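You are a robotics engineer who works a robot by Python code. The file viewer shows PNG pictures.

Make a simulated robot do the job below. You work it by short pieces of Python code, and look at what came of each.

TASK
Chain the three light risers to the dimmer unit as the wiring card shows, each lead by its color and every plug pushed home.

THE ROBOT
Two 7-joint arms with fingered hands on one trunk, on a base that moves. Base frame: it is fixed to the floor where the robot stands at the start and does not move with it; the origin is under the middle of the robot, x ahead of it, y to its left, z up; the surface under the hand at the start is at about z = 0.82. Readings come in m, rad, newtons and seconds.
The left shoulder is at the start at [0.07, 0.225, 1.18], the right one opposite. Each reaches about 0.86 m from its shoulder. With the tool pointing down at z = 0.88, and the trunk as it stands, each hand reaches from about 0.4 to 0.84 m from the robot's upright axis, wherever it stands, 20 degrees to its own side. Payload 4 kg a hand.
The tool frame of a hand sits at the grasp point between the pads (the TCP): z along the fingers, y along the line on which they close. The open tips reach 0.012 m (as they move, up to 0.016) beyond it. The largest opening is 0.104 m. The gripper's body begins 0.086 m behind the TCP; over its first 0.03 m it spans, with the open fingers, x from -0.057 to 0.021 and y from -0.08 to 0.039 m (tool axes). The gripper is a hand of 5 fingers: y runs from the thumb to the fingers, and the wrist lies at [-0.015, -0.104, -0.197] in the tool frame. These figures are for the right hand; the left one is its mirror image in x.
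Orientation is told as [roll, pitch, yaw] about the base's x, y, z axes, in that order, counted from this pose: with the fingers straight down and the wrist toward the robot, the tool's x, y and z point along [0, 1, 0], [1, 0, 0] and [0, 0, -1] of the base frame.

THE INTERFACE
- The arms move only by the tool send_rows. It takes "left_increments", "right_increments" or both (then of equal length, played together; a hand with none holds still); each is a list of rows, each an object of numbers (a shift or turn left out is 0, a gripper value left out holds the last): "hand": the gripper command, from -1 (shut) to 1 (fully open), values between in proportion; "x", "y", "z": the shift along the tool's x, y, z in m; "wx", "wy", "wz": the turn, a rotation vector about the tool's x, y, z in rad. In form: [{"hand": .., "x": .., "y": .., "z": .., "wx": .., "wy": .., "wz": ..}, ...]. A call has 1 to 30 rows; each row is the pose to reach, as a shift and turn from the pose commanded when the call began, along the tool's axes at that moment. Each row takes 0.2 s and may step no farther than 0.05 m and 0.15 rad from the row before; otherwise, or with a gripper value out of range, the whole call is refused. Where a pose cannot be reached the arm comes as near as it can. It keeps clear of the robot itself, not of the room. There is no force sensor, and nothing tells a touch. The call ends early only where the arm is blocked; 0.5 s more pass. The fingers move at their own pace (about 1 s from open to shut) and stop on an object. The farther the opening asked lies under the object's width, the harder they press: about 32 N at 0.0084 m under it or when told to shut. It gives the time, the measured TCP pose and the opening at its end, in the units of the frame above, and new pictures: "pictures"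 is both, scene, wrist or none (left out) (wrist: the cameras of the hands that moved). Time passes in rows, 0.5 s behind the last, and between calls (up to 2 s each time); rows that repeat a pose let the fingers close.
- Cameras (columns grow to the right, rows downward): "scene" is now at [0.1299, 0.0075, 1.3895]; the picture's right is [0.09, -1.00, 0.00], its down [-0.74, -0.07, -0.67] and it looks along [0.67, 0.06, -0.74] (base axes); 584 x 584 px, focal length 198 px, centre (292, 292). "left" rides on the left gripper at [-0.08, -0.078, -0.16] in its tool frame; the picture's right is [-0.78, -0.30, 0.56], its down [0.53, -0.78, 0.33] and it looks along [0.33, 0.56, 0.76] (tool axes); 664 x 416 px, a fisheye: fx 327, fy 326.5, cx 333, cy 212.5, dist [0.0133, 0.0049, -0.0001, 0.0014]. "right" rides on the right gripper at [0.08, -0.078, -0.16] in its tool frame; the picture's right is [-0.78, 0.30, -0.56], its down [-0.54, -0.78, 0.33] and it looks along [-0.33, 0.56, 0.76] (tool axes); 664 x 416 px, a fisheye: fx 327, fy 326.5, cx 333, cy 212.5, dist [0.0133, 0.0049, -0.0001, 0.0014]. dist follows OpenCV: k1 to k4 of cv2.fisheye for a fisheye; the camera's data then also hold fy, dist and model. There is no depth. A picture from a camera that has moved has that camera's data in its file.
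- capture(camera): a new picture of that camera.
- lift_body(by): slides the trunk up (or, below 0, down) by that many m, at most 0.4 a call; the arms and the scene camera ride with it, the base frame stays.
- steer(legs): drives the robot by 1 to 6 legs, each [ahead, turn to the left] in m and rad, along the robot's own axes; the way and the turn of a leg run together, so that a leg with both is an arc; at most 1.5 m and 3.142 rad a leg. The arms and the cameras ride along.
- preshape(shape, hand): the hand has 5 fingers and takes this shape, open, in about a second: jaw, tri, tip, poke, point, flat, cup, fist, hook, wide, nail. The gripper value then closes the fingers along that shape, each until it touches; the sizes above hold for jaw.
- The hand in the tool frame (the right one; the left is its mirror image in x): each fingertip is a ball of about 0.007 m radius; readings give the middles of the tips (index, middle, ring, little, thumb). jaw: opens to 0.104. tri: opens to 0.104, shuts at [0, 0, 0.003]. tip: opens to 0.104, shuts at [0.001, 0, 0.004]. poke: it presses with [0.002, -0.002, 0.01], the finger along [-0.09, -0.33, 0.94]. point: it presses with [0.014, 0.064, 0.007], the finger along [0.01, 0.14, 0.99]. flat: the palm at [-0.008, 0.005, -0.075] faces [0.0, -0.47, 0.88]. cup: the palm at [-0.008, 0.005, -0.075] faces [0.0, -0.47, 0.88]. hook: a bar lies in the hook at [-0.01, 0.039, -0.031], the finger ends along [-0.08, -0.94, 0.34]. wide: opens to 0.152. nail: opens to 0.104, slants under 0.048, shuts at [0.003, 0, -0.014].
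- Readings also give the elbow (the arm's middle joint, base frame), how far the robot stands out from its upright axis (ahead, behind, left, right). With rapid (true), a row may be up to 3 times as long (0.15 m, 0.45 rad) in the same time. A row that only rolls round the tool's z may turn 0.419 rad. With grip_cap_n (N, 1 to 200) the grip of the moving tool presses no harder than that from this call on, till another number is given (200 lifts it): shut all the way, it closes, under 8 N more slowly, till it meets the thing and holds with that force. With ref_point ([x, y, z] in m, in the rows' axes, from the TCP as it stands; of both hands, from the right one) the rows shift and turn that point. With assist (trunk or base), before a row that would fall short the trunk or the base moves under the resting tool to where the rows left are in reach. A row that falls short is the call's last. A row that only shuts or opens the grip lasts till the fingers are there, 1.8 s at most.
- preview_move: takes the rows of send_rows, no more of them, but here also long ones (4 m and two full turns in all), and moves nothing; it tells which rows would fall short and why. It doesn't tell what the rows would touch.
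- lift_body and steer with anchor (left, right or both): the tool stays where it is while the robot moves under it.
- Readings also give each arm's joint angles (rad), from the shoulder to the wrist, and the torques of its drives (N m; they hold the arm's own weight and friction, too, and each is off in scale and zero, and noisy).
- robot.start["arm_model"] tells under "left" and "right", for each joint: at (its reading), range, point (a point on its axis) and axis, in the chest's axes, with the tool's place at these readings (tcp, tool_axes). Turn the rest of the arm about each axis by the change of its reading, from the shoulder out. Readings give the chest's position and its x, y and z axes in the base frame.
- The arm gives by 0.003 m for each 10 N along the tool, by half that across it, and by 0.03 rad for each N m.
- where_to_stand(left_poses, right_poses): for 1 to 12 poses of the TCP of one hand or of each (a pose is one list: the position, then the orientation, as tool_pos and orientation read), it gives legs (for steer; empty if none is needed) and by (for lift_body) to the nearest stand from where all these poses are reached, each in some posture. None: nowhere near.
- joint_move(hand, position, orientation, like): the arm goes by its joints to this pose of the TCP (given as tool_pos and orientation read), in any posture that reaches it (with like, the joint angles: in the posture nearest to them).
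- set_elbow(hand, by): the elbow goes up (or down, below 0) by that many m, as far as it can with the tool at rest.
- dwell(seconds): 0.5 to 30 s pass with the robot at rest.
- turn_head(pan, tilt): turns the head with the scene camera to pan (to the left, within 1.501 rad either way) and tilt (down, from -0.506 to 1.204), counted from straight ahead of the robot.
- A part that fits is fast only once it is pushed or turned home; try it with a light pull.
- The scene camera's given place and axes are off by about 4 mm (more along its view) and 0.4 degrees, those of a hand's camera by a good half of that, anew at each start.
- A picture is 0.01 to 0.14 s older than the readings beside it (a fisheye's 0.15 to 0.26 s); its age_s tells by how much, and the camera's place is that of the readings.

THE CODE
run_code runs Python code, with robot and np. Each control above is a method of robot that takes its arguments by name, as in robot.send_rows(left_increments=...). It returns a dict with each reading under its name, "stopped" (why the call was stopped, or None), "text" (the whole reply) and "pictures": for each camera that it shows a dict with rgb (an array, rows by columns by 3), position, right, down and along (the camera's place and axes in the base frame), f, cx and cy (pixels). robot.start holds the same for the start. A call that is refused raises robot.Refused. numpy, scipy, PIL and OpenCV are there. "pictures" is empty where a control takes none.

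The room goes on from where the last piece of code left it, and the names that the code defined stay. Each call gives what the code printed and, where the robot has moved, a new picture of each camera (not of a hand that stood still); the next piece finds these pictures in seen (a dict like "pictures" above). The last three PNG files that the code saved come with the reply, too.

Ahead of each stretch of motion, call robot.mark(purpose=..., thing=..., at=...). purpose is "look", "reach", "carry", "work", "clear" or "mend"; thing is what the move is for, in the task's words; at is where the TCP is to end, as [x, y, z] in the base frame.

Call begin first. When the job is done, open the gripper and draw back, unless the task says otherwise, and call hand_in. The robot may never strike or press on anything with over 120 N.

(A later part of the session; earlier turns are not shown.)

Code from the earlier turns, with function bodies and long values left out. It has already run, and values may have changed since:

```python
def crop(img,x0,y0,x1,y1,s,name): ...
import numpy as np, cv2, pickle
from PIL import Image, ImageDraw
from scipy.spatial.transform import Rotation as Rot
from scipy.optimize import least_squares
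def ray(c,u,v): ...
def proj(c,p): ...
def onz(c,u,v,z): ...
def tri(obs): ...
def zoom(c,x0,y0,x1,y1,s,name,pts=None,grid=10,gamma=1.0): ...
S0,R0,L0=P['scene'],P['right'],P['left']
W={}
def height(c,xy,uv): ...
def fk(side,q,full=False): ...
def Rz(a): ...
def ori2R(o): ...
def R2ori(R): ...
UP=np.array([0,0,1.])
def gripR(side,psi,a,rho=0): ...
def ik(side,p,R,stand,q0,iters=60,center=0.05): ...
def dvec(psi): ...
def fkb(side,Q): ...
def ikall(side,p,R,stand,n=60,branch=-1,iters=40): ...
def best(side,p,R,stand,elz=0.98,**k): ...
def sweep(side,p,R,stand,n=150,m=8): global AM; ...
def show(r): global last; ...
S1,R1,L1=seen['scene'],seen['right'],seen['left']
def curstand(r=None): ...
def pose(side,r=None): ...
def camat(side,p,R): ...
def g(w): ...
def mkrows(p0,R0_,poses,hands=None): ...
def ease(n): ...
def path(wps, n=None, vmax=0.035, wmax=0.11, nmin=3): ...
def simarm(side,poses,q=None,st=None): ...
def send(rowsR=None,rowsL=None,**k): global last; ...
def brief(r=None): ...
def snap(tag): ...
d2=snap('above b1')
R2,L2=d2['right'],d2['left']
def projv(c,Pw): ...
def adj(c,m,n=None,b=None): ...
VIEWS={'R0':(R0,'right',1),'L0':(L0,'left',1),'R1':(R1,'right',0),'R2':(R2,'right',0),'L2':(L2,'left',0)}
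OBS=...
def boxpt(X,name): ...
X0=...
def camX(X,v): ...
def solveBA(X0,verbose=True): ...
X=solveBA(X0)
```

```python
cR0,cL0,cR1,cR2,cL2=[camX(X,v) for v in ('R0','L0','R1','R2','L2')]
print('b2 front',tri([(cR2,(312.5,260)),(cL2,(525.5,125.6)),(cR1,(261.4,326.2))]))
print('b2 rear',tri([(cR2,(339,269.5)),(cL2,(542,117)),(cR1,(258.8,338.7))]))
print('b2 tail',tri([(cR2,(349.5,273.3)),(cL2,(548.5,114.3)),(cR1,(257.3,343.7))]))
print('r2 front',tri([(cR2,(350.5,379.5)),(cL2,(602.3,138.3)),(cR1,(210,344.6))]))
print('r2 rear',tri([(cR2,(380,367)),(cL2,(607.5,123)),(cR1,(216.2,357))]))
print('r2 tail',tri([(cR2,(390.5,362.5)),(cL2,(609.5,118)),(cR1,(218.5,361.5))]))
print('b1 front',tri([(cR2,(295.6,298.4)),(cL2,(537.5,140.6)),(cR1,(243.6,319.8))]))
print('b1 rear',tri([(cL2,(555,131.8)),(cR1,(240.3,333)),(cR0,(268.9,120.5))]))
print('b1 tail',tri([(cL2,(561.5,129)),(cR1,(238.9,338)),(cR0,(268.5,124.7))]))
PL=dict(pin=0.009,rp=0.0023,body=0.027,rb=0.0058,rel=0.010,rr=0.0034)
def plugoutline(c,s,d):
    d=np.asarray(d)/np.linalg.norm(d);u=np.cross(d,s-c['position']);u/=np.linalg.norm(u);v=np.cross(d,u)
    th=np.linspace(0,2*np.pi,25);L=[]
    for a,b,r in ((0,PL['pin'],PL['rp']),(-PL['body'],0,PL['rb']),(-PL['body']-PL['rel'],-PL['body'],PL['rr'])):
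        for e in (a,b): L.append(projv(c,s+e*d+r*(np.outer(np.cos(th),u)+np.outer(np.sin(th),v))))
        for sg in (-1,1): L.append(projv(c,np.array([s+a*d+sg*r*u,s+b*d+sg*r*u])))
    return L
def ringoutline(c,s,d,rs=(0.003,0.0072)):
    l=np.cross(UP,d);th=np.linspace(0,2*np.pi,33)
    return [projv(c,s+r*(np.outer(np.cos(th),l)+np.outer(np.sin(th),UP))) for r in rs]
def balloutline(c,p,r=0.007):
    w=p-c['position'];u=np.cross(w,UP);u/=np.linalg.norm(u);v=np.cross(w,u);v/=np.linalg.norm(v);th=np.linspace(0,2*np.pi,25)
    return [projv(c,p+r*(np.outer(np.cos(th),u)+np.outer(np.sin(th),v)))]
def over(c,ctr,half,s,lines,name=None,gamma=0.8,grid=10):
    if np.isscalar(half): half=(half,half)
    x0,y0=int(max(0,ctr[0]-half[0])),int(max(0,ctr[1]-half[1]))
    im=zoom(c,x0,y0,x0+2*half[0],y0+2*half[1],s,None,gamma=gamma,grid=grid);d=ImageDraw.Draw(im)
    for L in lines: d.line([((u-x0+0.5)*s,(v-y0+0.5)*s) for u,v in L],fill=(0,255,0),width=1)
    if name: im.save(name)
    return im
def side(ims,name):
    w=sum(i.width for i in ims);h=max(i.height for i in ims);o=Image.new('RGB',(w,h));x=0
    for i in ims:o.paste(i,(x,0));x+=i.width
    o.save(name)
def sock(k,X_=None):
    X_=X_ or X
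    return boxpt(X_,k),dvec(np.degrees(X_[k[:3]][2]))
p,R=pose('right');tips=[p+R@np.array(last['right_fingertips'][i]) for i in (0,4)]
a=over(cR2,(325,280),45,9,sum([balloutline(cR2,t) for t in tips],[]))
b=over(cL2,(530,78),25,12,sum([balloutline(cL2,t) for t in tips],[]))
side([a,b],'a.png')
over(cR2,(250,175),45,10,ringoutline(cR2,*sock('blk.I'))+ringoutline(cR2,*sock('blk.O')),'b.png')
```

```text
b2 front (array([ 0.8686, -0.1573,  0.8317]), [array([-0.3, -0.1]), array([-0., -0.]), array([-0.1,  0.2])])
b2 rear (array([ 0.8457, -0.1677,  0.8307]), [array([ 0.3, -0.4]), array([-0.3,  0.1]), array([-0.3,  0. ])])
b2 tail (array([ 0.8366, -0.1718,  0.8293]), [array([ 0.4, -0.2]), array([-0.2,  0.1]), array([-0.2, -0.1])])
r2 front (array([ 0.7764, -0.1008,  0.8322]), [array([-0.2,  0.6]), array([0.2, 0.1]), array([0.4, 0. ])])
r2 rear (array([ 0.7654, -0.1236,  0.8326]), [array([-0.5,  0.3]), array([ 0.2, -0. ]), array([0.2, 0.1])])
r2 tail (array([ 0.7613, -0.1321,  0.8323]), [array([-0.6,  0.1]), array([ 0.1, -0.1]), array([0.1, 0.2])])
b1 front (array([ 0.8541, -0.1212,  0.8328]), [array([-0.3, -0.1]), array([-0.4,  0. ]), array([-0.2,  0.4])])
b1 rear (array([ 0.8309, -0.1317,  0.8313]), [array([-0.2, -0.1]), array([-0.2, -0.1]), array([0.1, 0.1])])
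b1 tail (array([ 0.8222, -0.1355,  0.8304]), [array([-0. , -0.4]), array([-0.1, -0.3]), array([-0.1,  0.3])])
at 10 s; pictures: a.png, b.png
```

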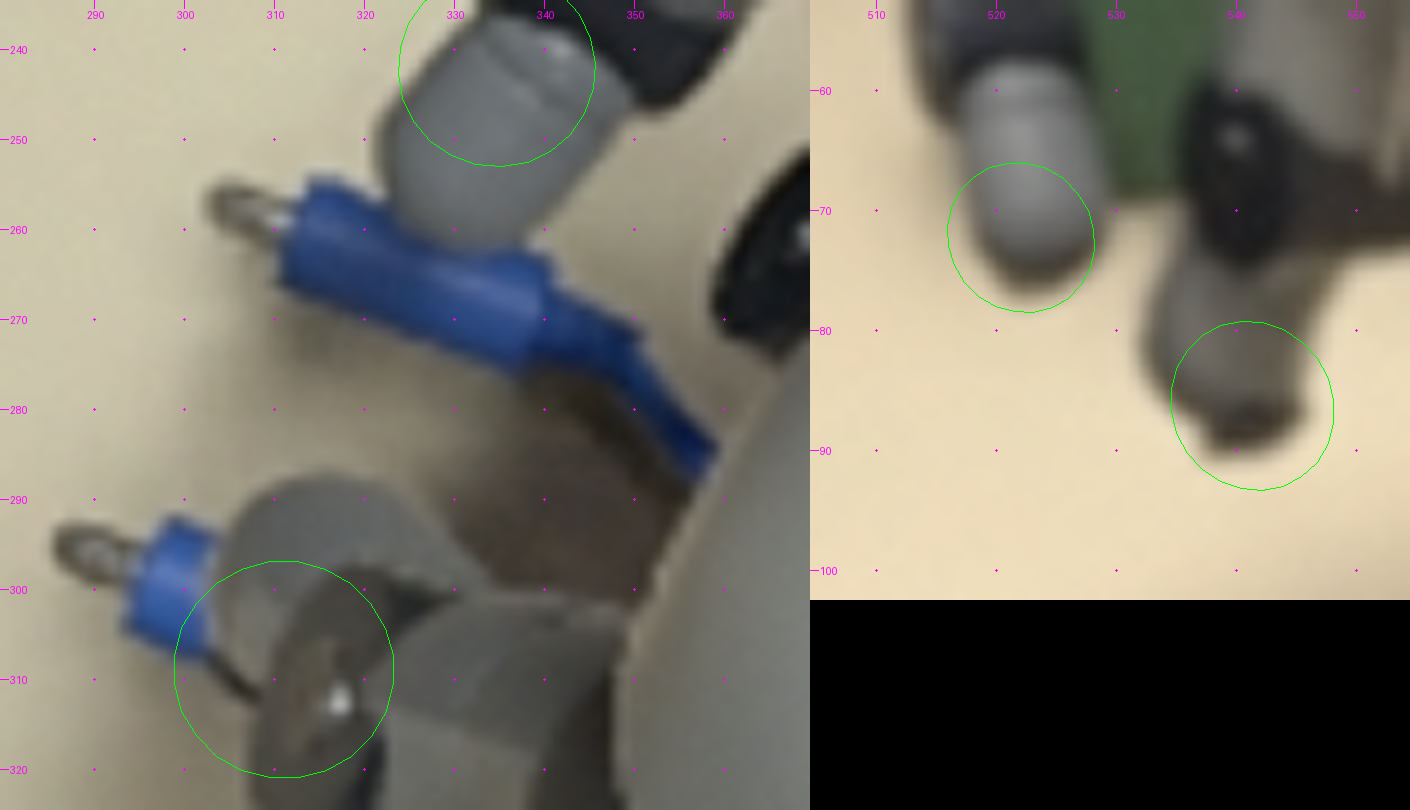

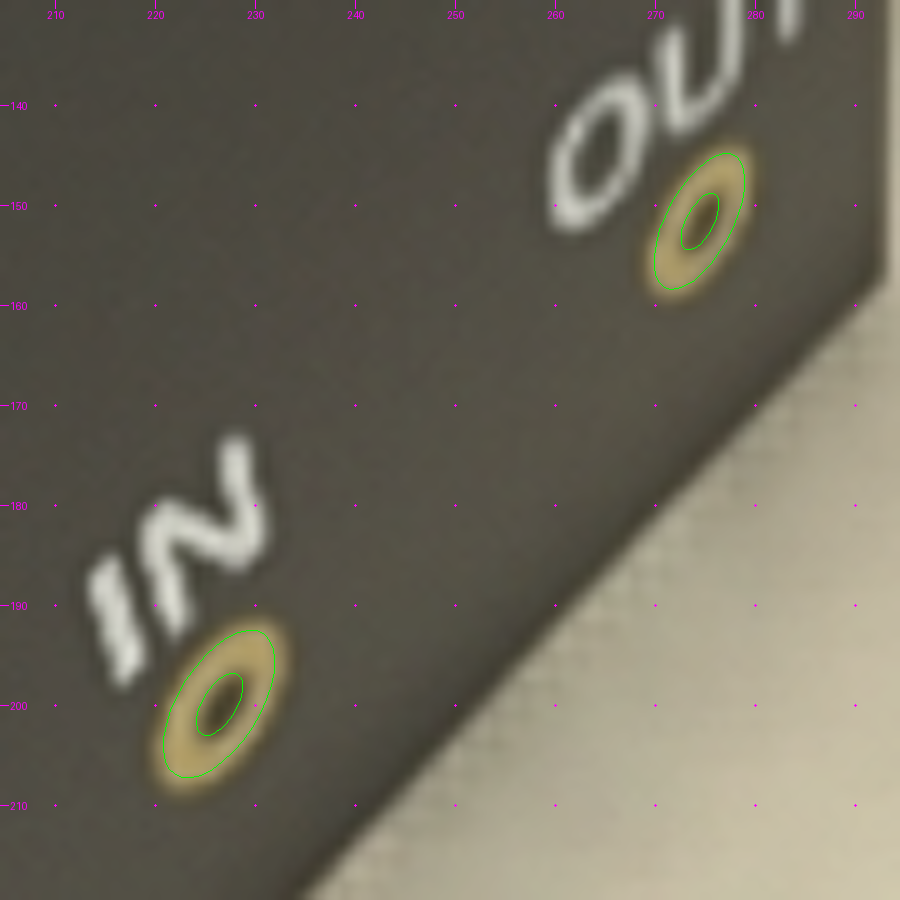

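```python
def tipsW(r):
    p,R=pose('right',r);return [p+R@np.array(r['right_fingertips'][i]) for i in (0,4)]
def cal(c,s_): return adj(c,X[s_])
c=cal(robot.capture(camera='right')['pictures']['right'],'right');cl=cal(robot.capture(camera='left')['pictures']['left'],'left')
a=over(c,(325,280),55,6,sum([balloutline(c,t) for t in tipsW(last)],[]))
b=over(cl,(530,70),35,9,sum([balloutline(cl,t) for t in tipsW(last)],[]))
side([a,b],'a.png')
c=cal(R0,'right');tw=tipsW(robot.start)
a=over(c,projv(c,tw[0])[0],35,9,balloutline(c,tw[0]),gamma=0.6);b=over(c,projv(c,tw[1])[0],35,9,balloutline(c,tw[1]),gamma=0.6)
side([a,b],'b.png')
```

```text
at 10 s; pictures: a.png, b.png
```

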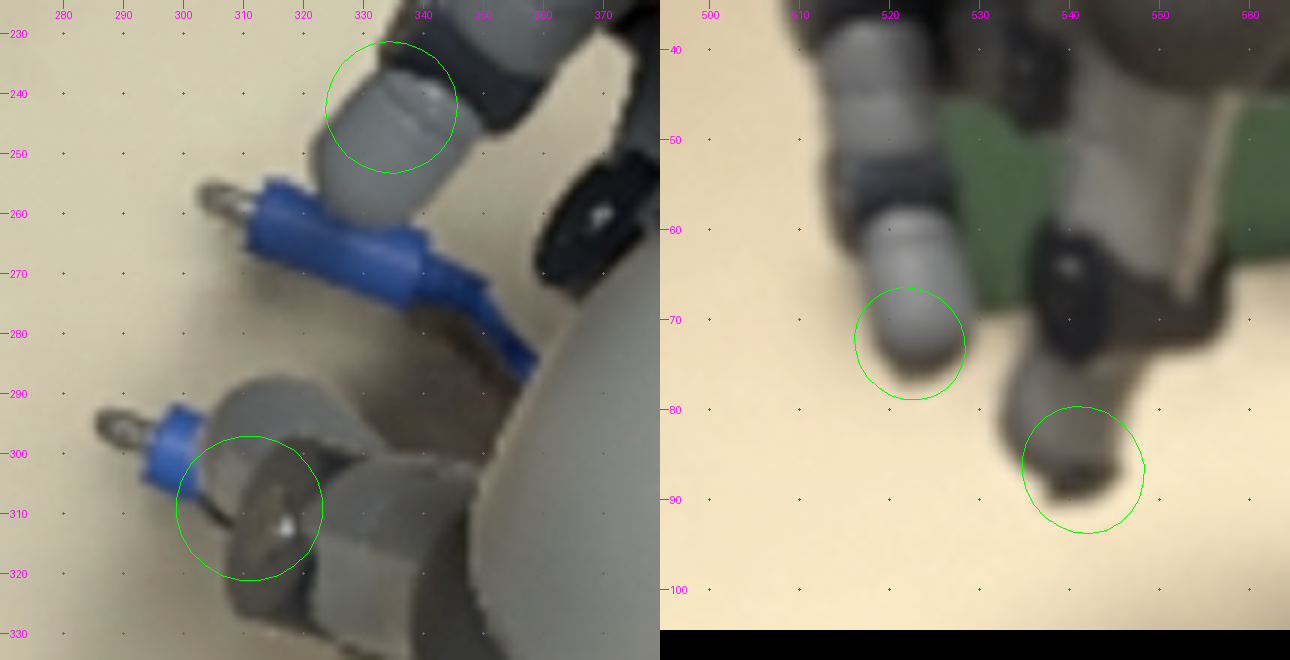

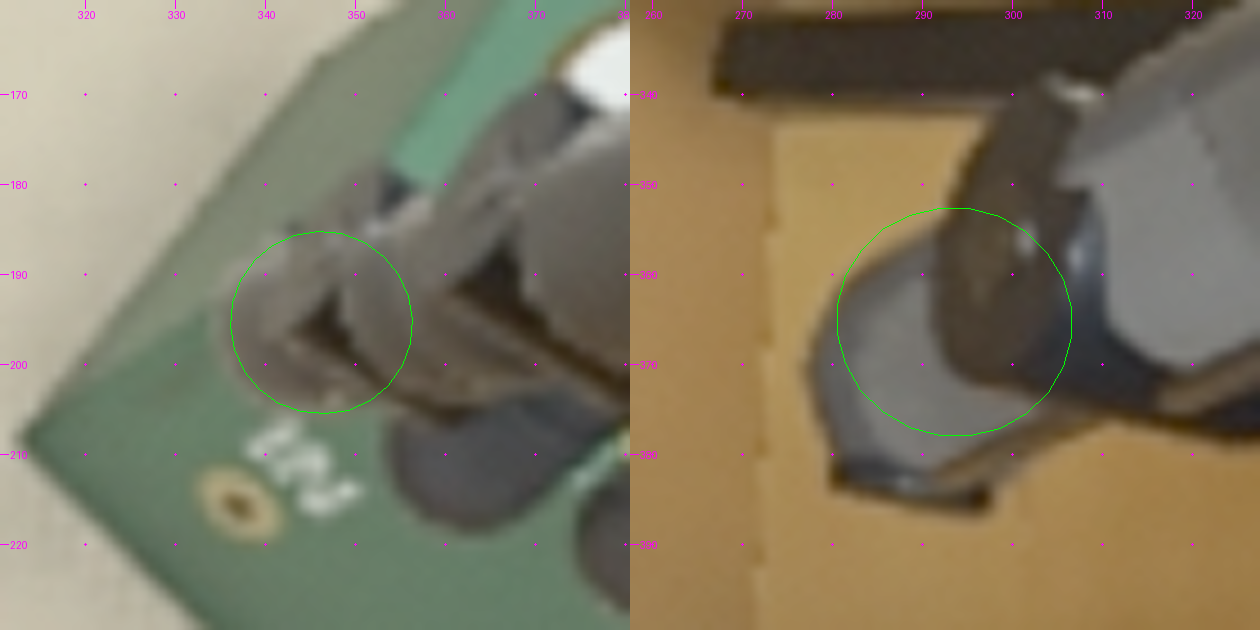

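```python
p,R=pose('right')
for nm,o in (('index',[(cR2,(332.3,251.5)),(cL2,(522.8,70.5))]),('thumb',[(cR2,(315.5,299.5)),(cL2,(538.6,81.5))]),('nail',[(cR2,(309,313)),(cL2,(541.5,88.5))])):
    P_,e=tri(o);print(nm,R.T@(P_-p),e)
zoom(L2,495,0,590,100,10,'a.png',gamma=0.6)
zoom(R2,290,150,430,360,6,'b.png',gamma=0.6)
```

```text
index [ 0.0027  0.0135 -0.0012] [array([-1.2, -1.2]), array([ 0.9, -0.1])]
thumb [ 0.0009 -0.0188 -0.0001] [array([0., 0.]), array([-0.,  0.])]
nail [ 0.0002 -0.0262  0.0045] [array([-0.7, -0.6]), array([ 0.5, -0.1])]
at 10 s; pictures: a.png, b.png
```

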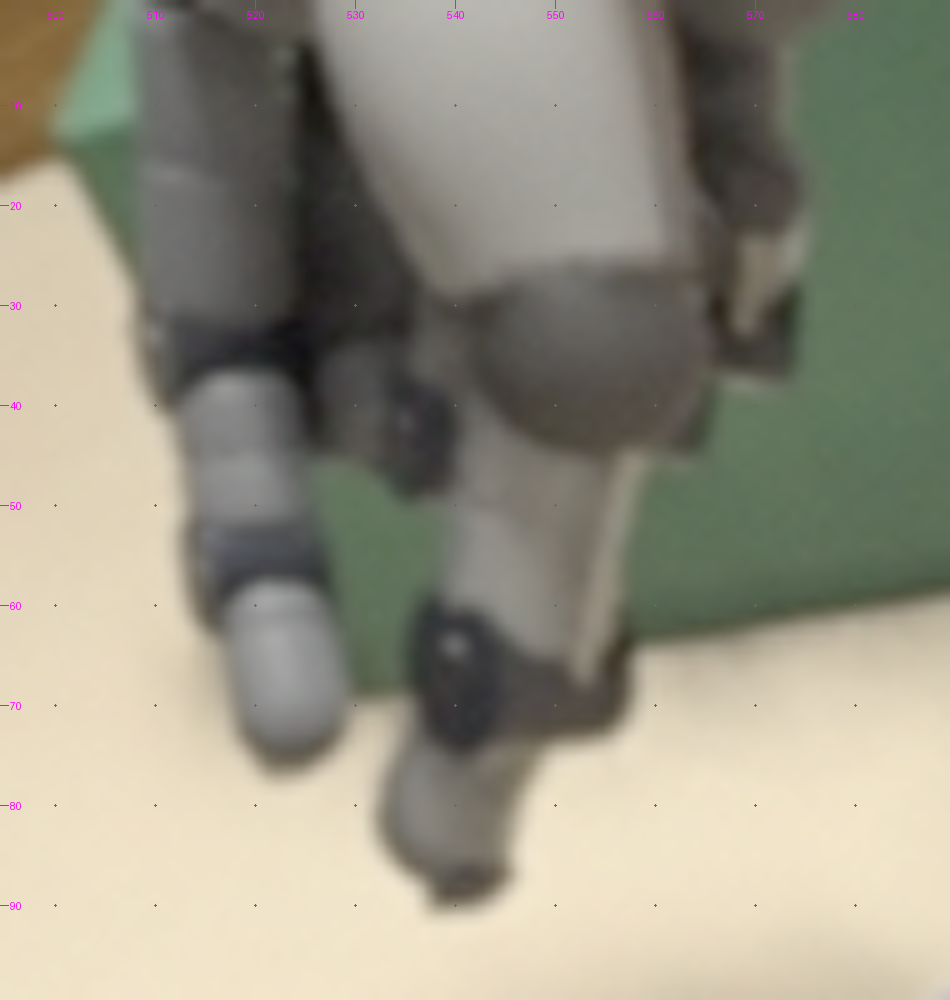

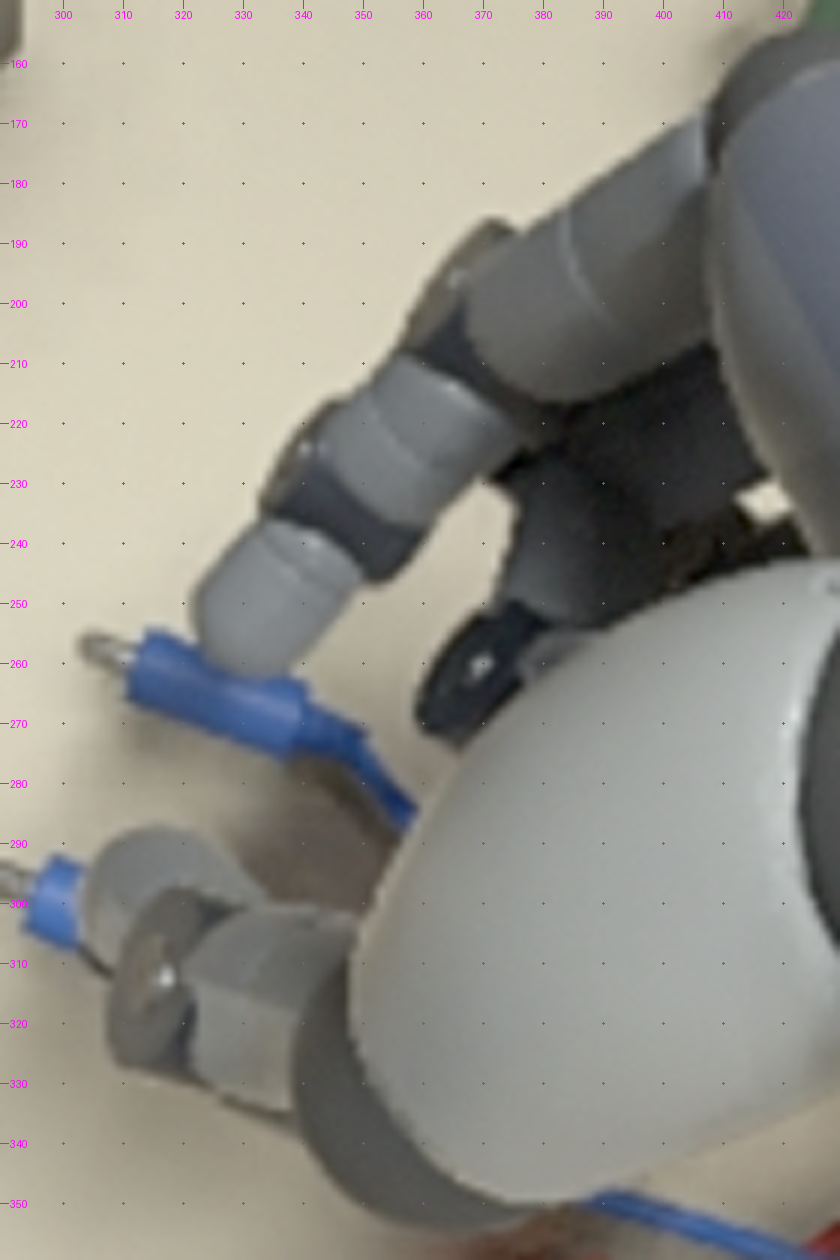

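```python
PL=dict(pin=0.0085,rp=0.0021,body=0.0255,rb=0.0056,rel=0.010,rr=0.0033)
BALL=np.array([0.001,-0.001,0.002])
CMD={}
def go(wps,hands=None,n=None,base=None,extra=0,vmax=0.035,wmax=0.11,nmin=3,left=None,endhand=None,**k):
    p0,R0_=base if base is not None else pose('right')
    pa=path([(p0,R0_)]+list(wps),n=n,vmax=vmax,wmax=wmax,nmin=nmin)
    pa=pa+[pa[-1]]*extra
    if callable(hands): hands=hands(len(pa))
    elif hands is not None and np.isscalar(hands): hands=[hands]*len(pa)
    if endhand is not None:
        hands=(list(hands) if hands is not None else [None]*len(pa))+[endhand];pa=pa+[pa[-1]]
    rows=mkrows(p0,R0_,pa,hands);rl=None
    if left is not None: rl=mkrows(*pose('left'),path([pose('left')]+list(left),n=len(pa)))
    r=send(rows,rl,**k);CMD['p'],CMD['R']=pa[-1]
    p,R=pose('right');print('rows',len(rows),'err mm',np.round((p-CMD['p'])*1000,1),'mrad',np.round(Rot.from_matrix(R@CMD['R'].T).as_rotvec()*1000,1));brief()
    return r
sh=np.array([0.8541,-0.1212,0.832]);psi=24.3
Rg=gripR('right',psi,30)
pg=sh-0.0145*dvec(psi)-Rg@BALL;pg[2]=0.8365
print(pg)
robot.mark(purpose='reach',thing='blue lead, first plug',at=[float(x) for x in pg])
r=go([(pg+UP*0.025,Rg),(pg,Rg)],n=7)
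d3=snap('at b1')
cR=cal(d3['right'],'right');cL=cal(d3['left'],'left')
tw=tipsW(last)
a=over(cR,(322,280),55,6,plugoutline(cR,sh,dvec(psi)));b=over(cL,(545,120),40,8,plugoutline(cL,sh,dvec(psi))+balloutline(cL,tw[0])+balloutline(cL,tw[1]))
side([a,b],'a.png')
```

```text
[ 0.8396 -0.1288  0.8365]
rows 7 err mm [0.2 1.3 1.4] mrad [-2.2 -2.5 -5.3]
t 11.7 stop None p [0.8398, -0.1275, 0.8379] o [0.525, -0.003, -1.152] w 0.0334
  q [0.592, 0.763, -1.353, 1.665, 0.016, -1.457, 2.765] tau [10.4, 5.66, 4.34, 3.43, -0.79, -0.53, 0.0] el [0.5878, -0.3407, 1.1297] chest [0.271, 0.0336, 1.3374]
  tips [-0.0003, 0.0231, 0.0041] [0.0, -0.024, 0.0031]
at 12 s; pictures: scene, right, a.png
```

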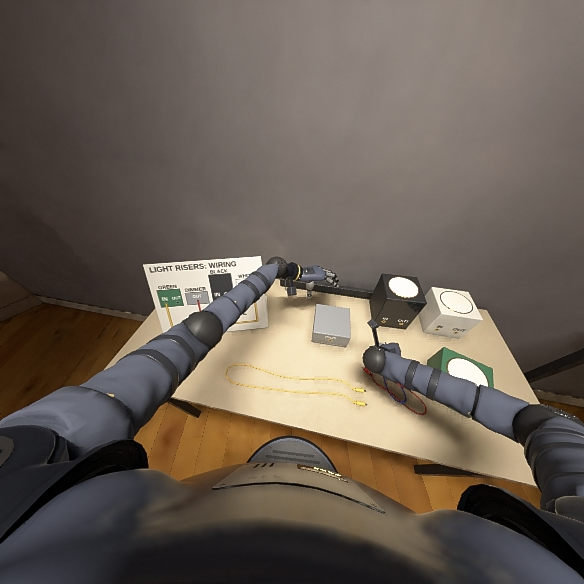

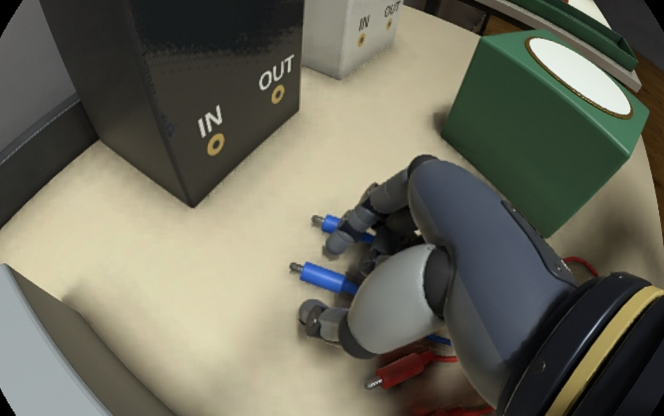

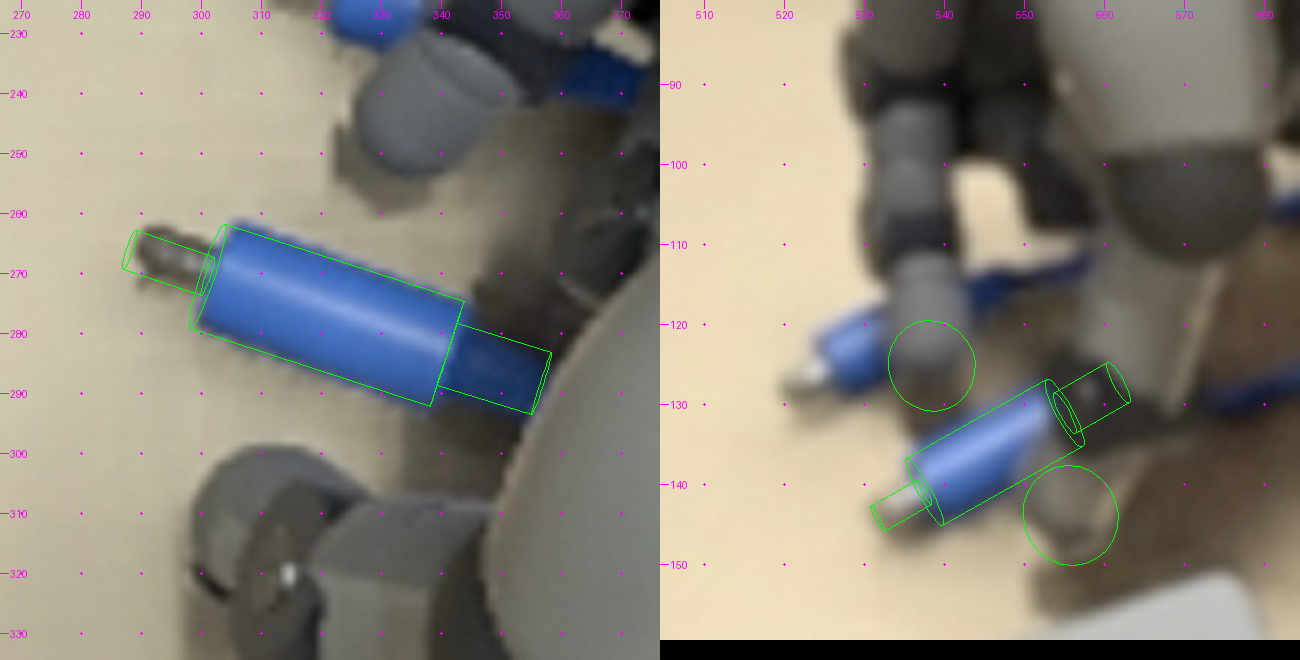

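```python
PL=dict(pin=0.008,rp=0.0022,body=0.0258,rb=0.0059,rel=0.010,rr=0.0035)
p,R=pose('right')
r=go([(p+np.array([0.0002,-0.0003,-0.0026]),R)],n=1,endhand=-1,grip_cap_n=25)
d4=snap('grip b1')
cR=cal(d4['right'],'right');cL=cal(d4['left'],'left')
tw=tipsW(last)
a=over(cR,(322,280),55,6,plugoutline(cR,sh,dvec(psi)));b=over(cL,(545,120),40,8,plugoutline(cL,sh,dvec(psi))+balloutline(cL,tw[0])+balloutline(cL,tw[1]))
side([a,b],'a.png')
```

```text
rows 2 err mm [ 0.7 -2.5  2.3] mrad [-2.3 -2.1  2. ]
t 14.0 stop None p [0.8407, -0.1303, 0.8376] o [0.526, -0.006, -1.15] w 0.0078
  q [0.59, 0.761, -1.351, 1.66, 0.012, -1.454, 2.766] tau [9.15, 5.44, 3.37, 2.75, 0.01, -0.23, -0.17] el [0.5859, -0.3395, 1.1282] chest [0.2704, 0.0327, 1.3378]
  tips [0.0038, 0.0056, 0.0017] [0.0026, -0.0046, 0.0002]
at 14 s; pictures: scene, right, a.png
```

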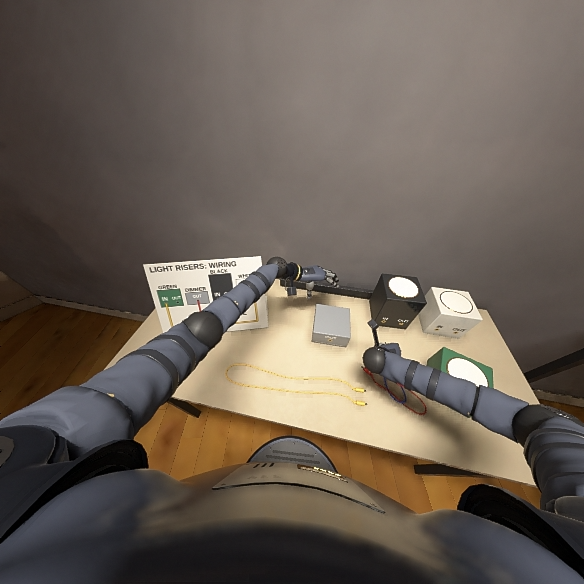

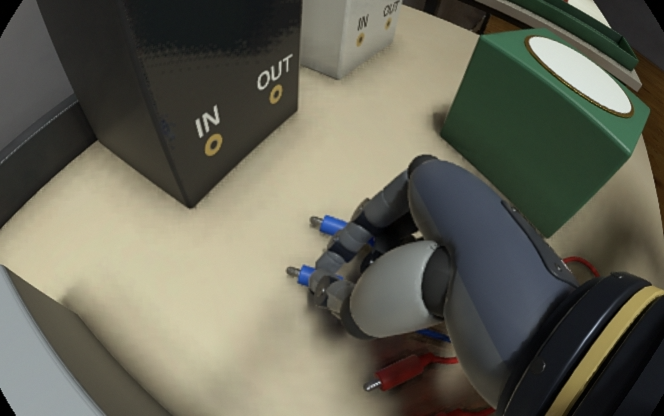

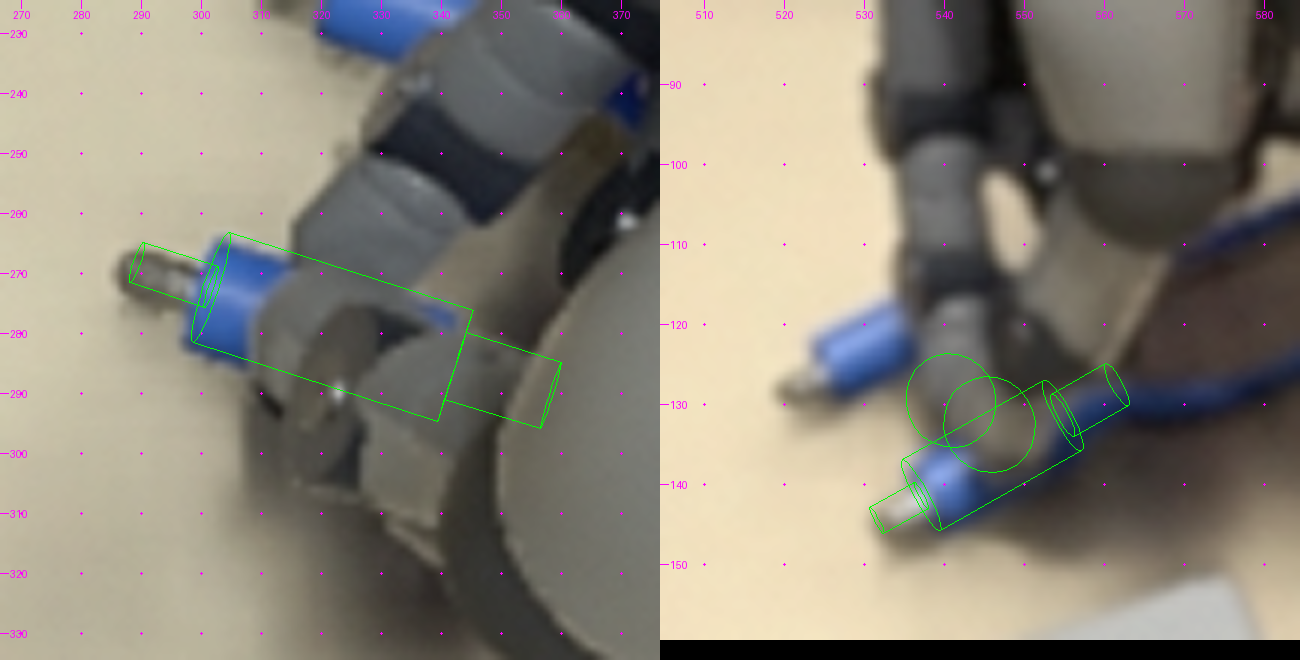

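```python
d4b=snap('grip b1 again')
print(last['text'])
a=zoom(d4b['right'],275,225,375,330,7,None,gamma=0.6);b=zoom(d4b['left'],510,90,580,160,10,None,gamma=0.6)
side([a,b],'a.png')
a=zoom(d3['right'],275,225,375,330,7,None,gamma=0.6);b=zoom(d3['left'],510,90,580,160,10,None,gamma=0.6)
side([a,b],'b.png')
```

```text
time_s: 14.0
left_tool_pos: [0.9296, 0.1307, 0.9724]
left_orientation: [0.003, -0.403, -0.998]
left_width: 0.1037
left_shape: jaw
left_fingertips: [[-0.0063, 0.0579, 0.0038], [0.0107, 0.059, 0.0046], [0.0274, 0.0601, 0.0005], [0.0426, 0.0564, -0.0181], [-0.0005, -0.0593, 0.0028]]
left_joint angles: [0.923, 0.066, -0.813, 0.777, 1.574, -0.855, -1.159]
left_joint torques: [18.21, -1.24, 2.19, 3.6, 0.57, 0.85, 0.1]
left_elbow: [0.5422, 0.3412, 1.1512]
right_tool_pos: [0.8407, -0.1303, 0.8376]
right_orientation: [0.526, -0.006, -1.15]
right_width: 0.0078
right_shape: tip
right_fingertips: [[0.0038, 0.0056, 0.0017], [-0.0096, -0.0031, -0.0527], [-0.0253, -0.0077, -0.0604], [-0.0373, -0.008, -0.0668], [0.0026, -0.0046, 0.0002]]
right_joint angles: [0.59, 0.761, -1.351, 1.66, 0.012, -1.454, 2.766]
right_joint torques: [9.15, 5.44, 3.37, 2.75, 0.01, -0.23, -0.17]
right_elbow: [0.5859, -0.3395, 1.1282]
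right joints allow a turn about the tool's z of: [3.665, -3.142]
trunk travel left (down, up): [-0.833, 0.107]
robot x, y, heading: [0.2716, 0.0359, 0.249]
stands out: [0.726, 0.27, 0.313, 0.512]
chest position: [0.2704, 0.0327, 1.3378]
chest axes: [[0.9693, 0.2458, 0.0005], [-0.2458, 0.9693, -0.0001], [-0.0005, -0.0001, 1.0]]
head pan, tilt: [0.094, 0.831]
at 14 s; pictures: a.png, b.png
```

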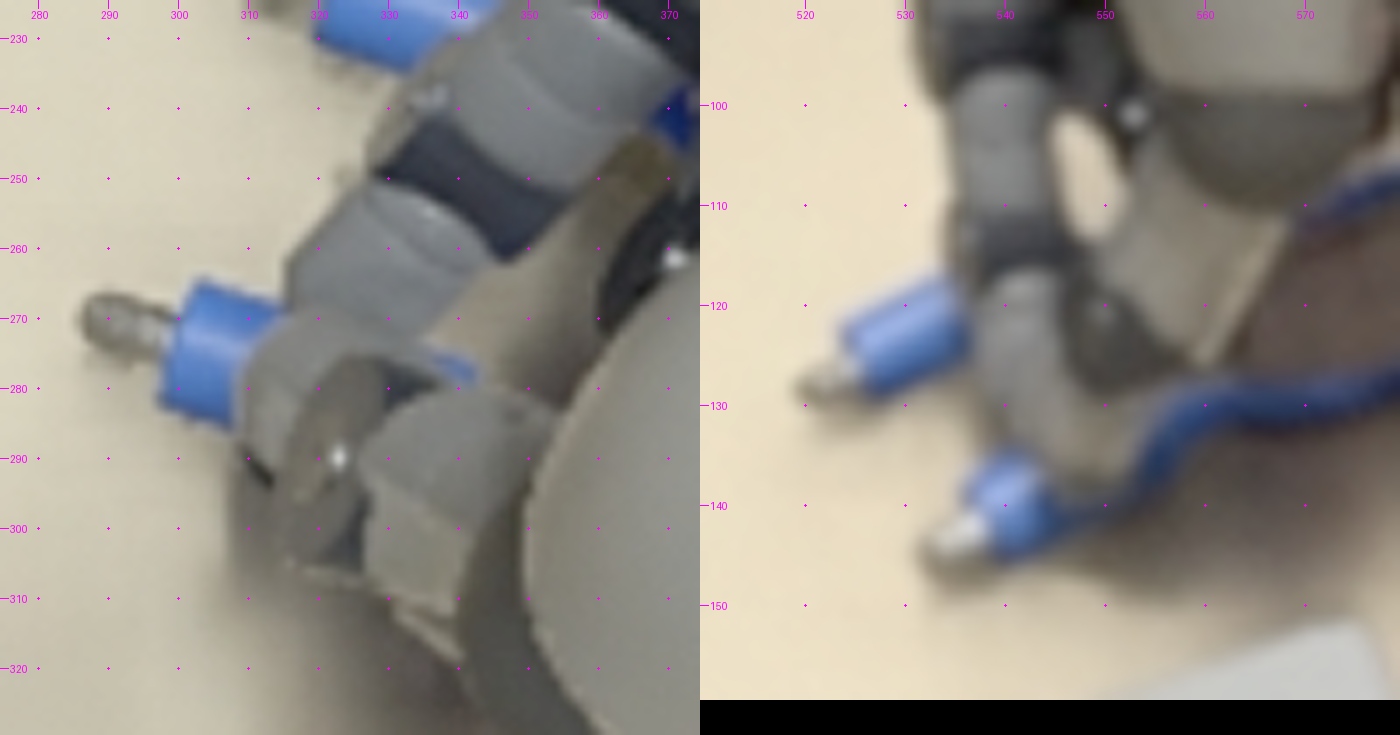

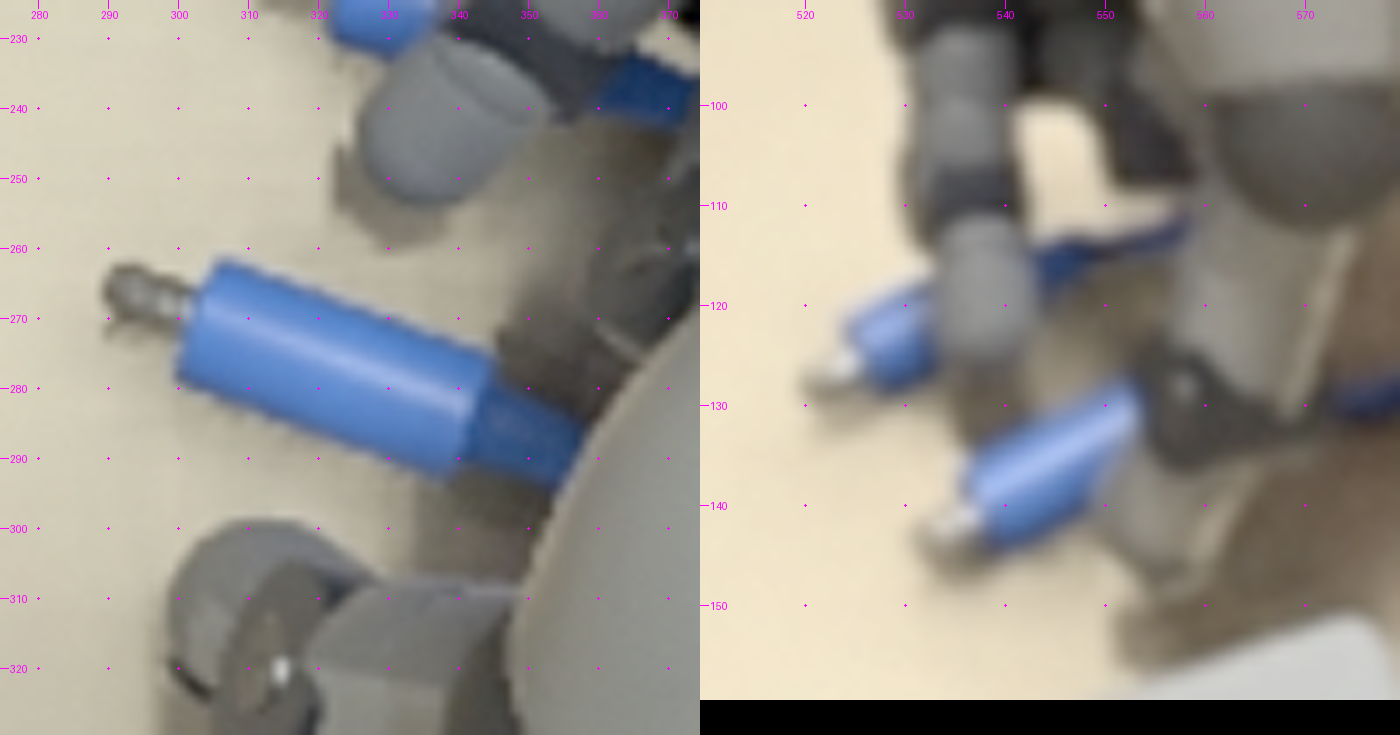

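```python
for d in (d2,d3,d4):
    r=d['r']
    for s_ in ('left','right'):
        p,R=pose(s_,r);c=d[s_];A=np.array(r['chest axes']).T;pf,Rf=fk(s_,r[s_+'_joint angles'])
        print(d['tag'],s_,'tool',p,'cam',c['position'],'mount',R.T@(c['position']-p),'fk',A@pf+np.array(r['chest position']),'fk0',Rz(0.2484)@pf+np.array([0.2708,0.0336,1.3373]))
a=zoom(d3['right'],180,10,410,220,5,'a.png',gamma=0.8)
a=zoom(d3['right'],430,20,664,240,5,'b.png',gamma=0.8)
```

```text
above b1 left tool [0.93   0.1307 0.9723] cam [0.7884 0.1995 1.0909] mount [-0.0815 -0.077  -0.1621] fk [0.9293 0.1303 0.9727] fk0 [0.9292 0.1301 0.9728]
above b1 right tool [ 0.8331 -0.1271  0.9139] cam [ 0.7922 -0.0603  1.0928] mount [ 0.0799 -0.0782 -0.1601] fk [ 0.8327 -0.1272  0.9129] fk0 [ 0.8327 -0.1274  0.9129]
at b1 left tool [0.9302 0.1309 0.9723] cam [0.7886 0.1995 1.091 ] mount [-0.0813 -0.0771 -0.1621] fk [0.9293 0.1314 0.9722] fk0 [0.9291 0.1313 0.9722]
at b1 right tool [ 0.8398 -0.1275  0.8379] cam [ 0.7986 -0.0614  1.0154] mount [ 0.0798 -0.0766 -0.1592] fk [ 0.8397 -0.1294  0.8372] fk0 [ 0.8395 -0.1295  0.8371]
grip b1 left tool [0.9296 0.1307 0.9724] cam [0.7879 0.1993 1.0911] mount [-0.0814 -0.0771 -0.1622] fk [0.9288 0.129  0.9733] fk0 [0.929  0.1299 0.9725]
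grip b1 right tool [ 0.8407 -0.1303  0.8376] cam [ 0.799  -0.0621  1.0142] mount [ 0.0801 -0.0782 -0.1583] fk [ 0.8402 -0.1305  0.8372] fk0 [ 0.8404 -0.1297  0.8364]
at 14 s; pictures: a.png, b.png
```

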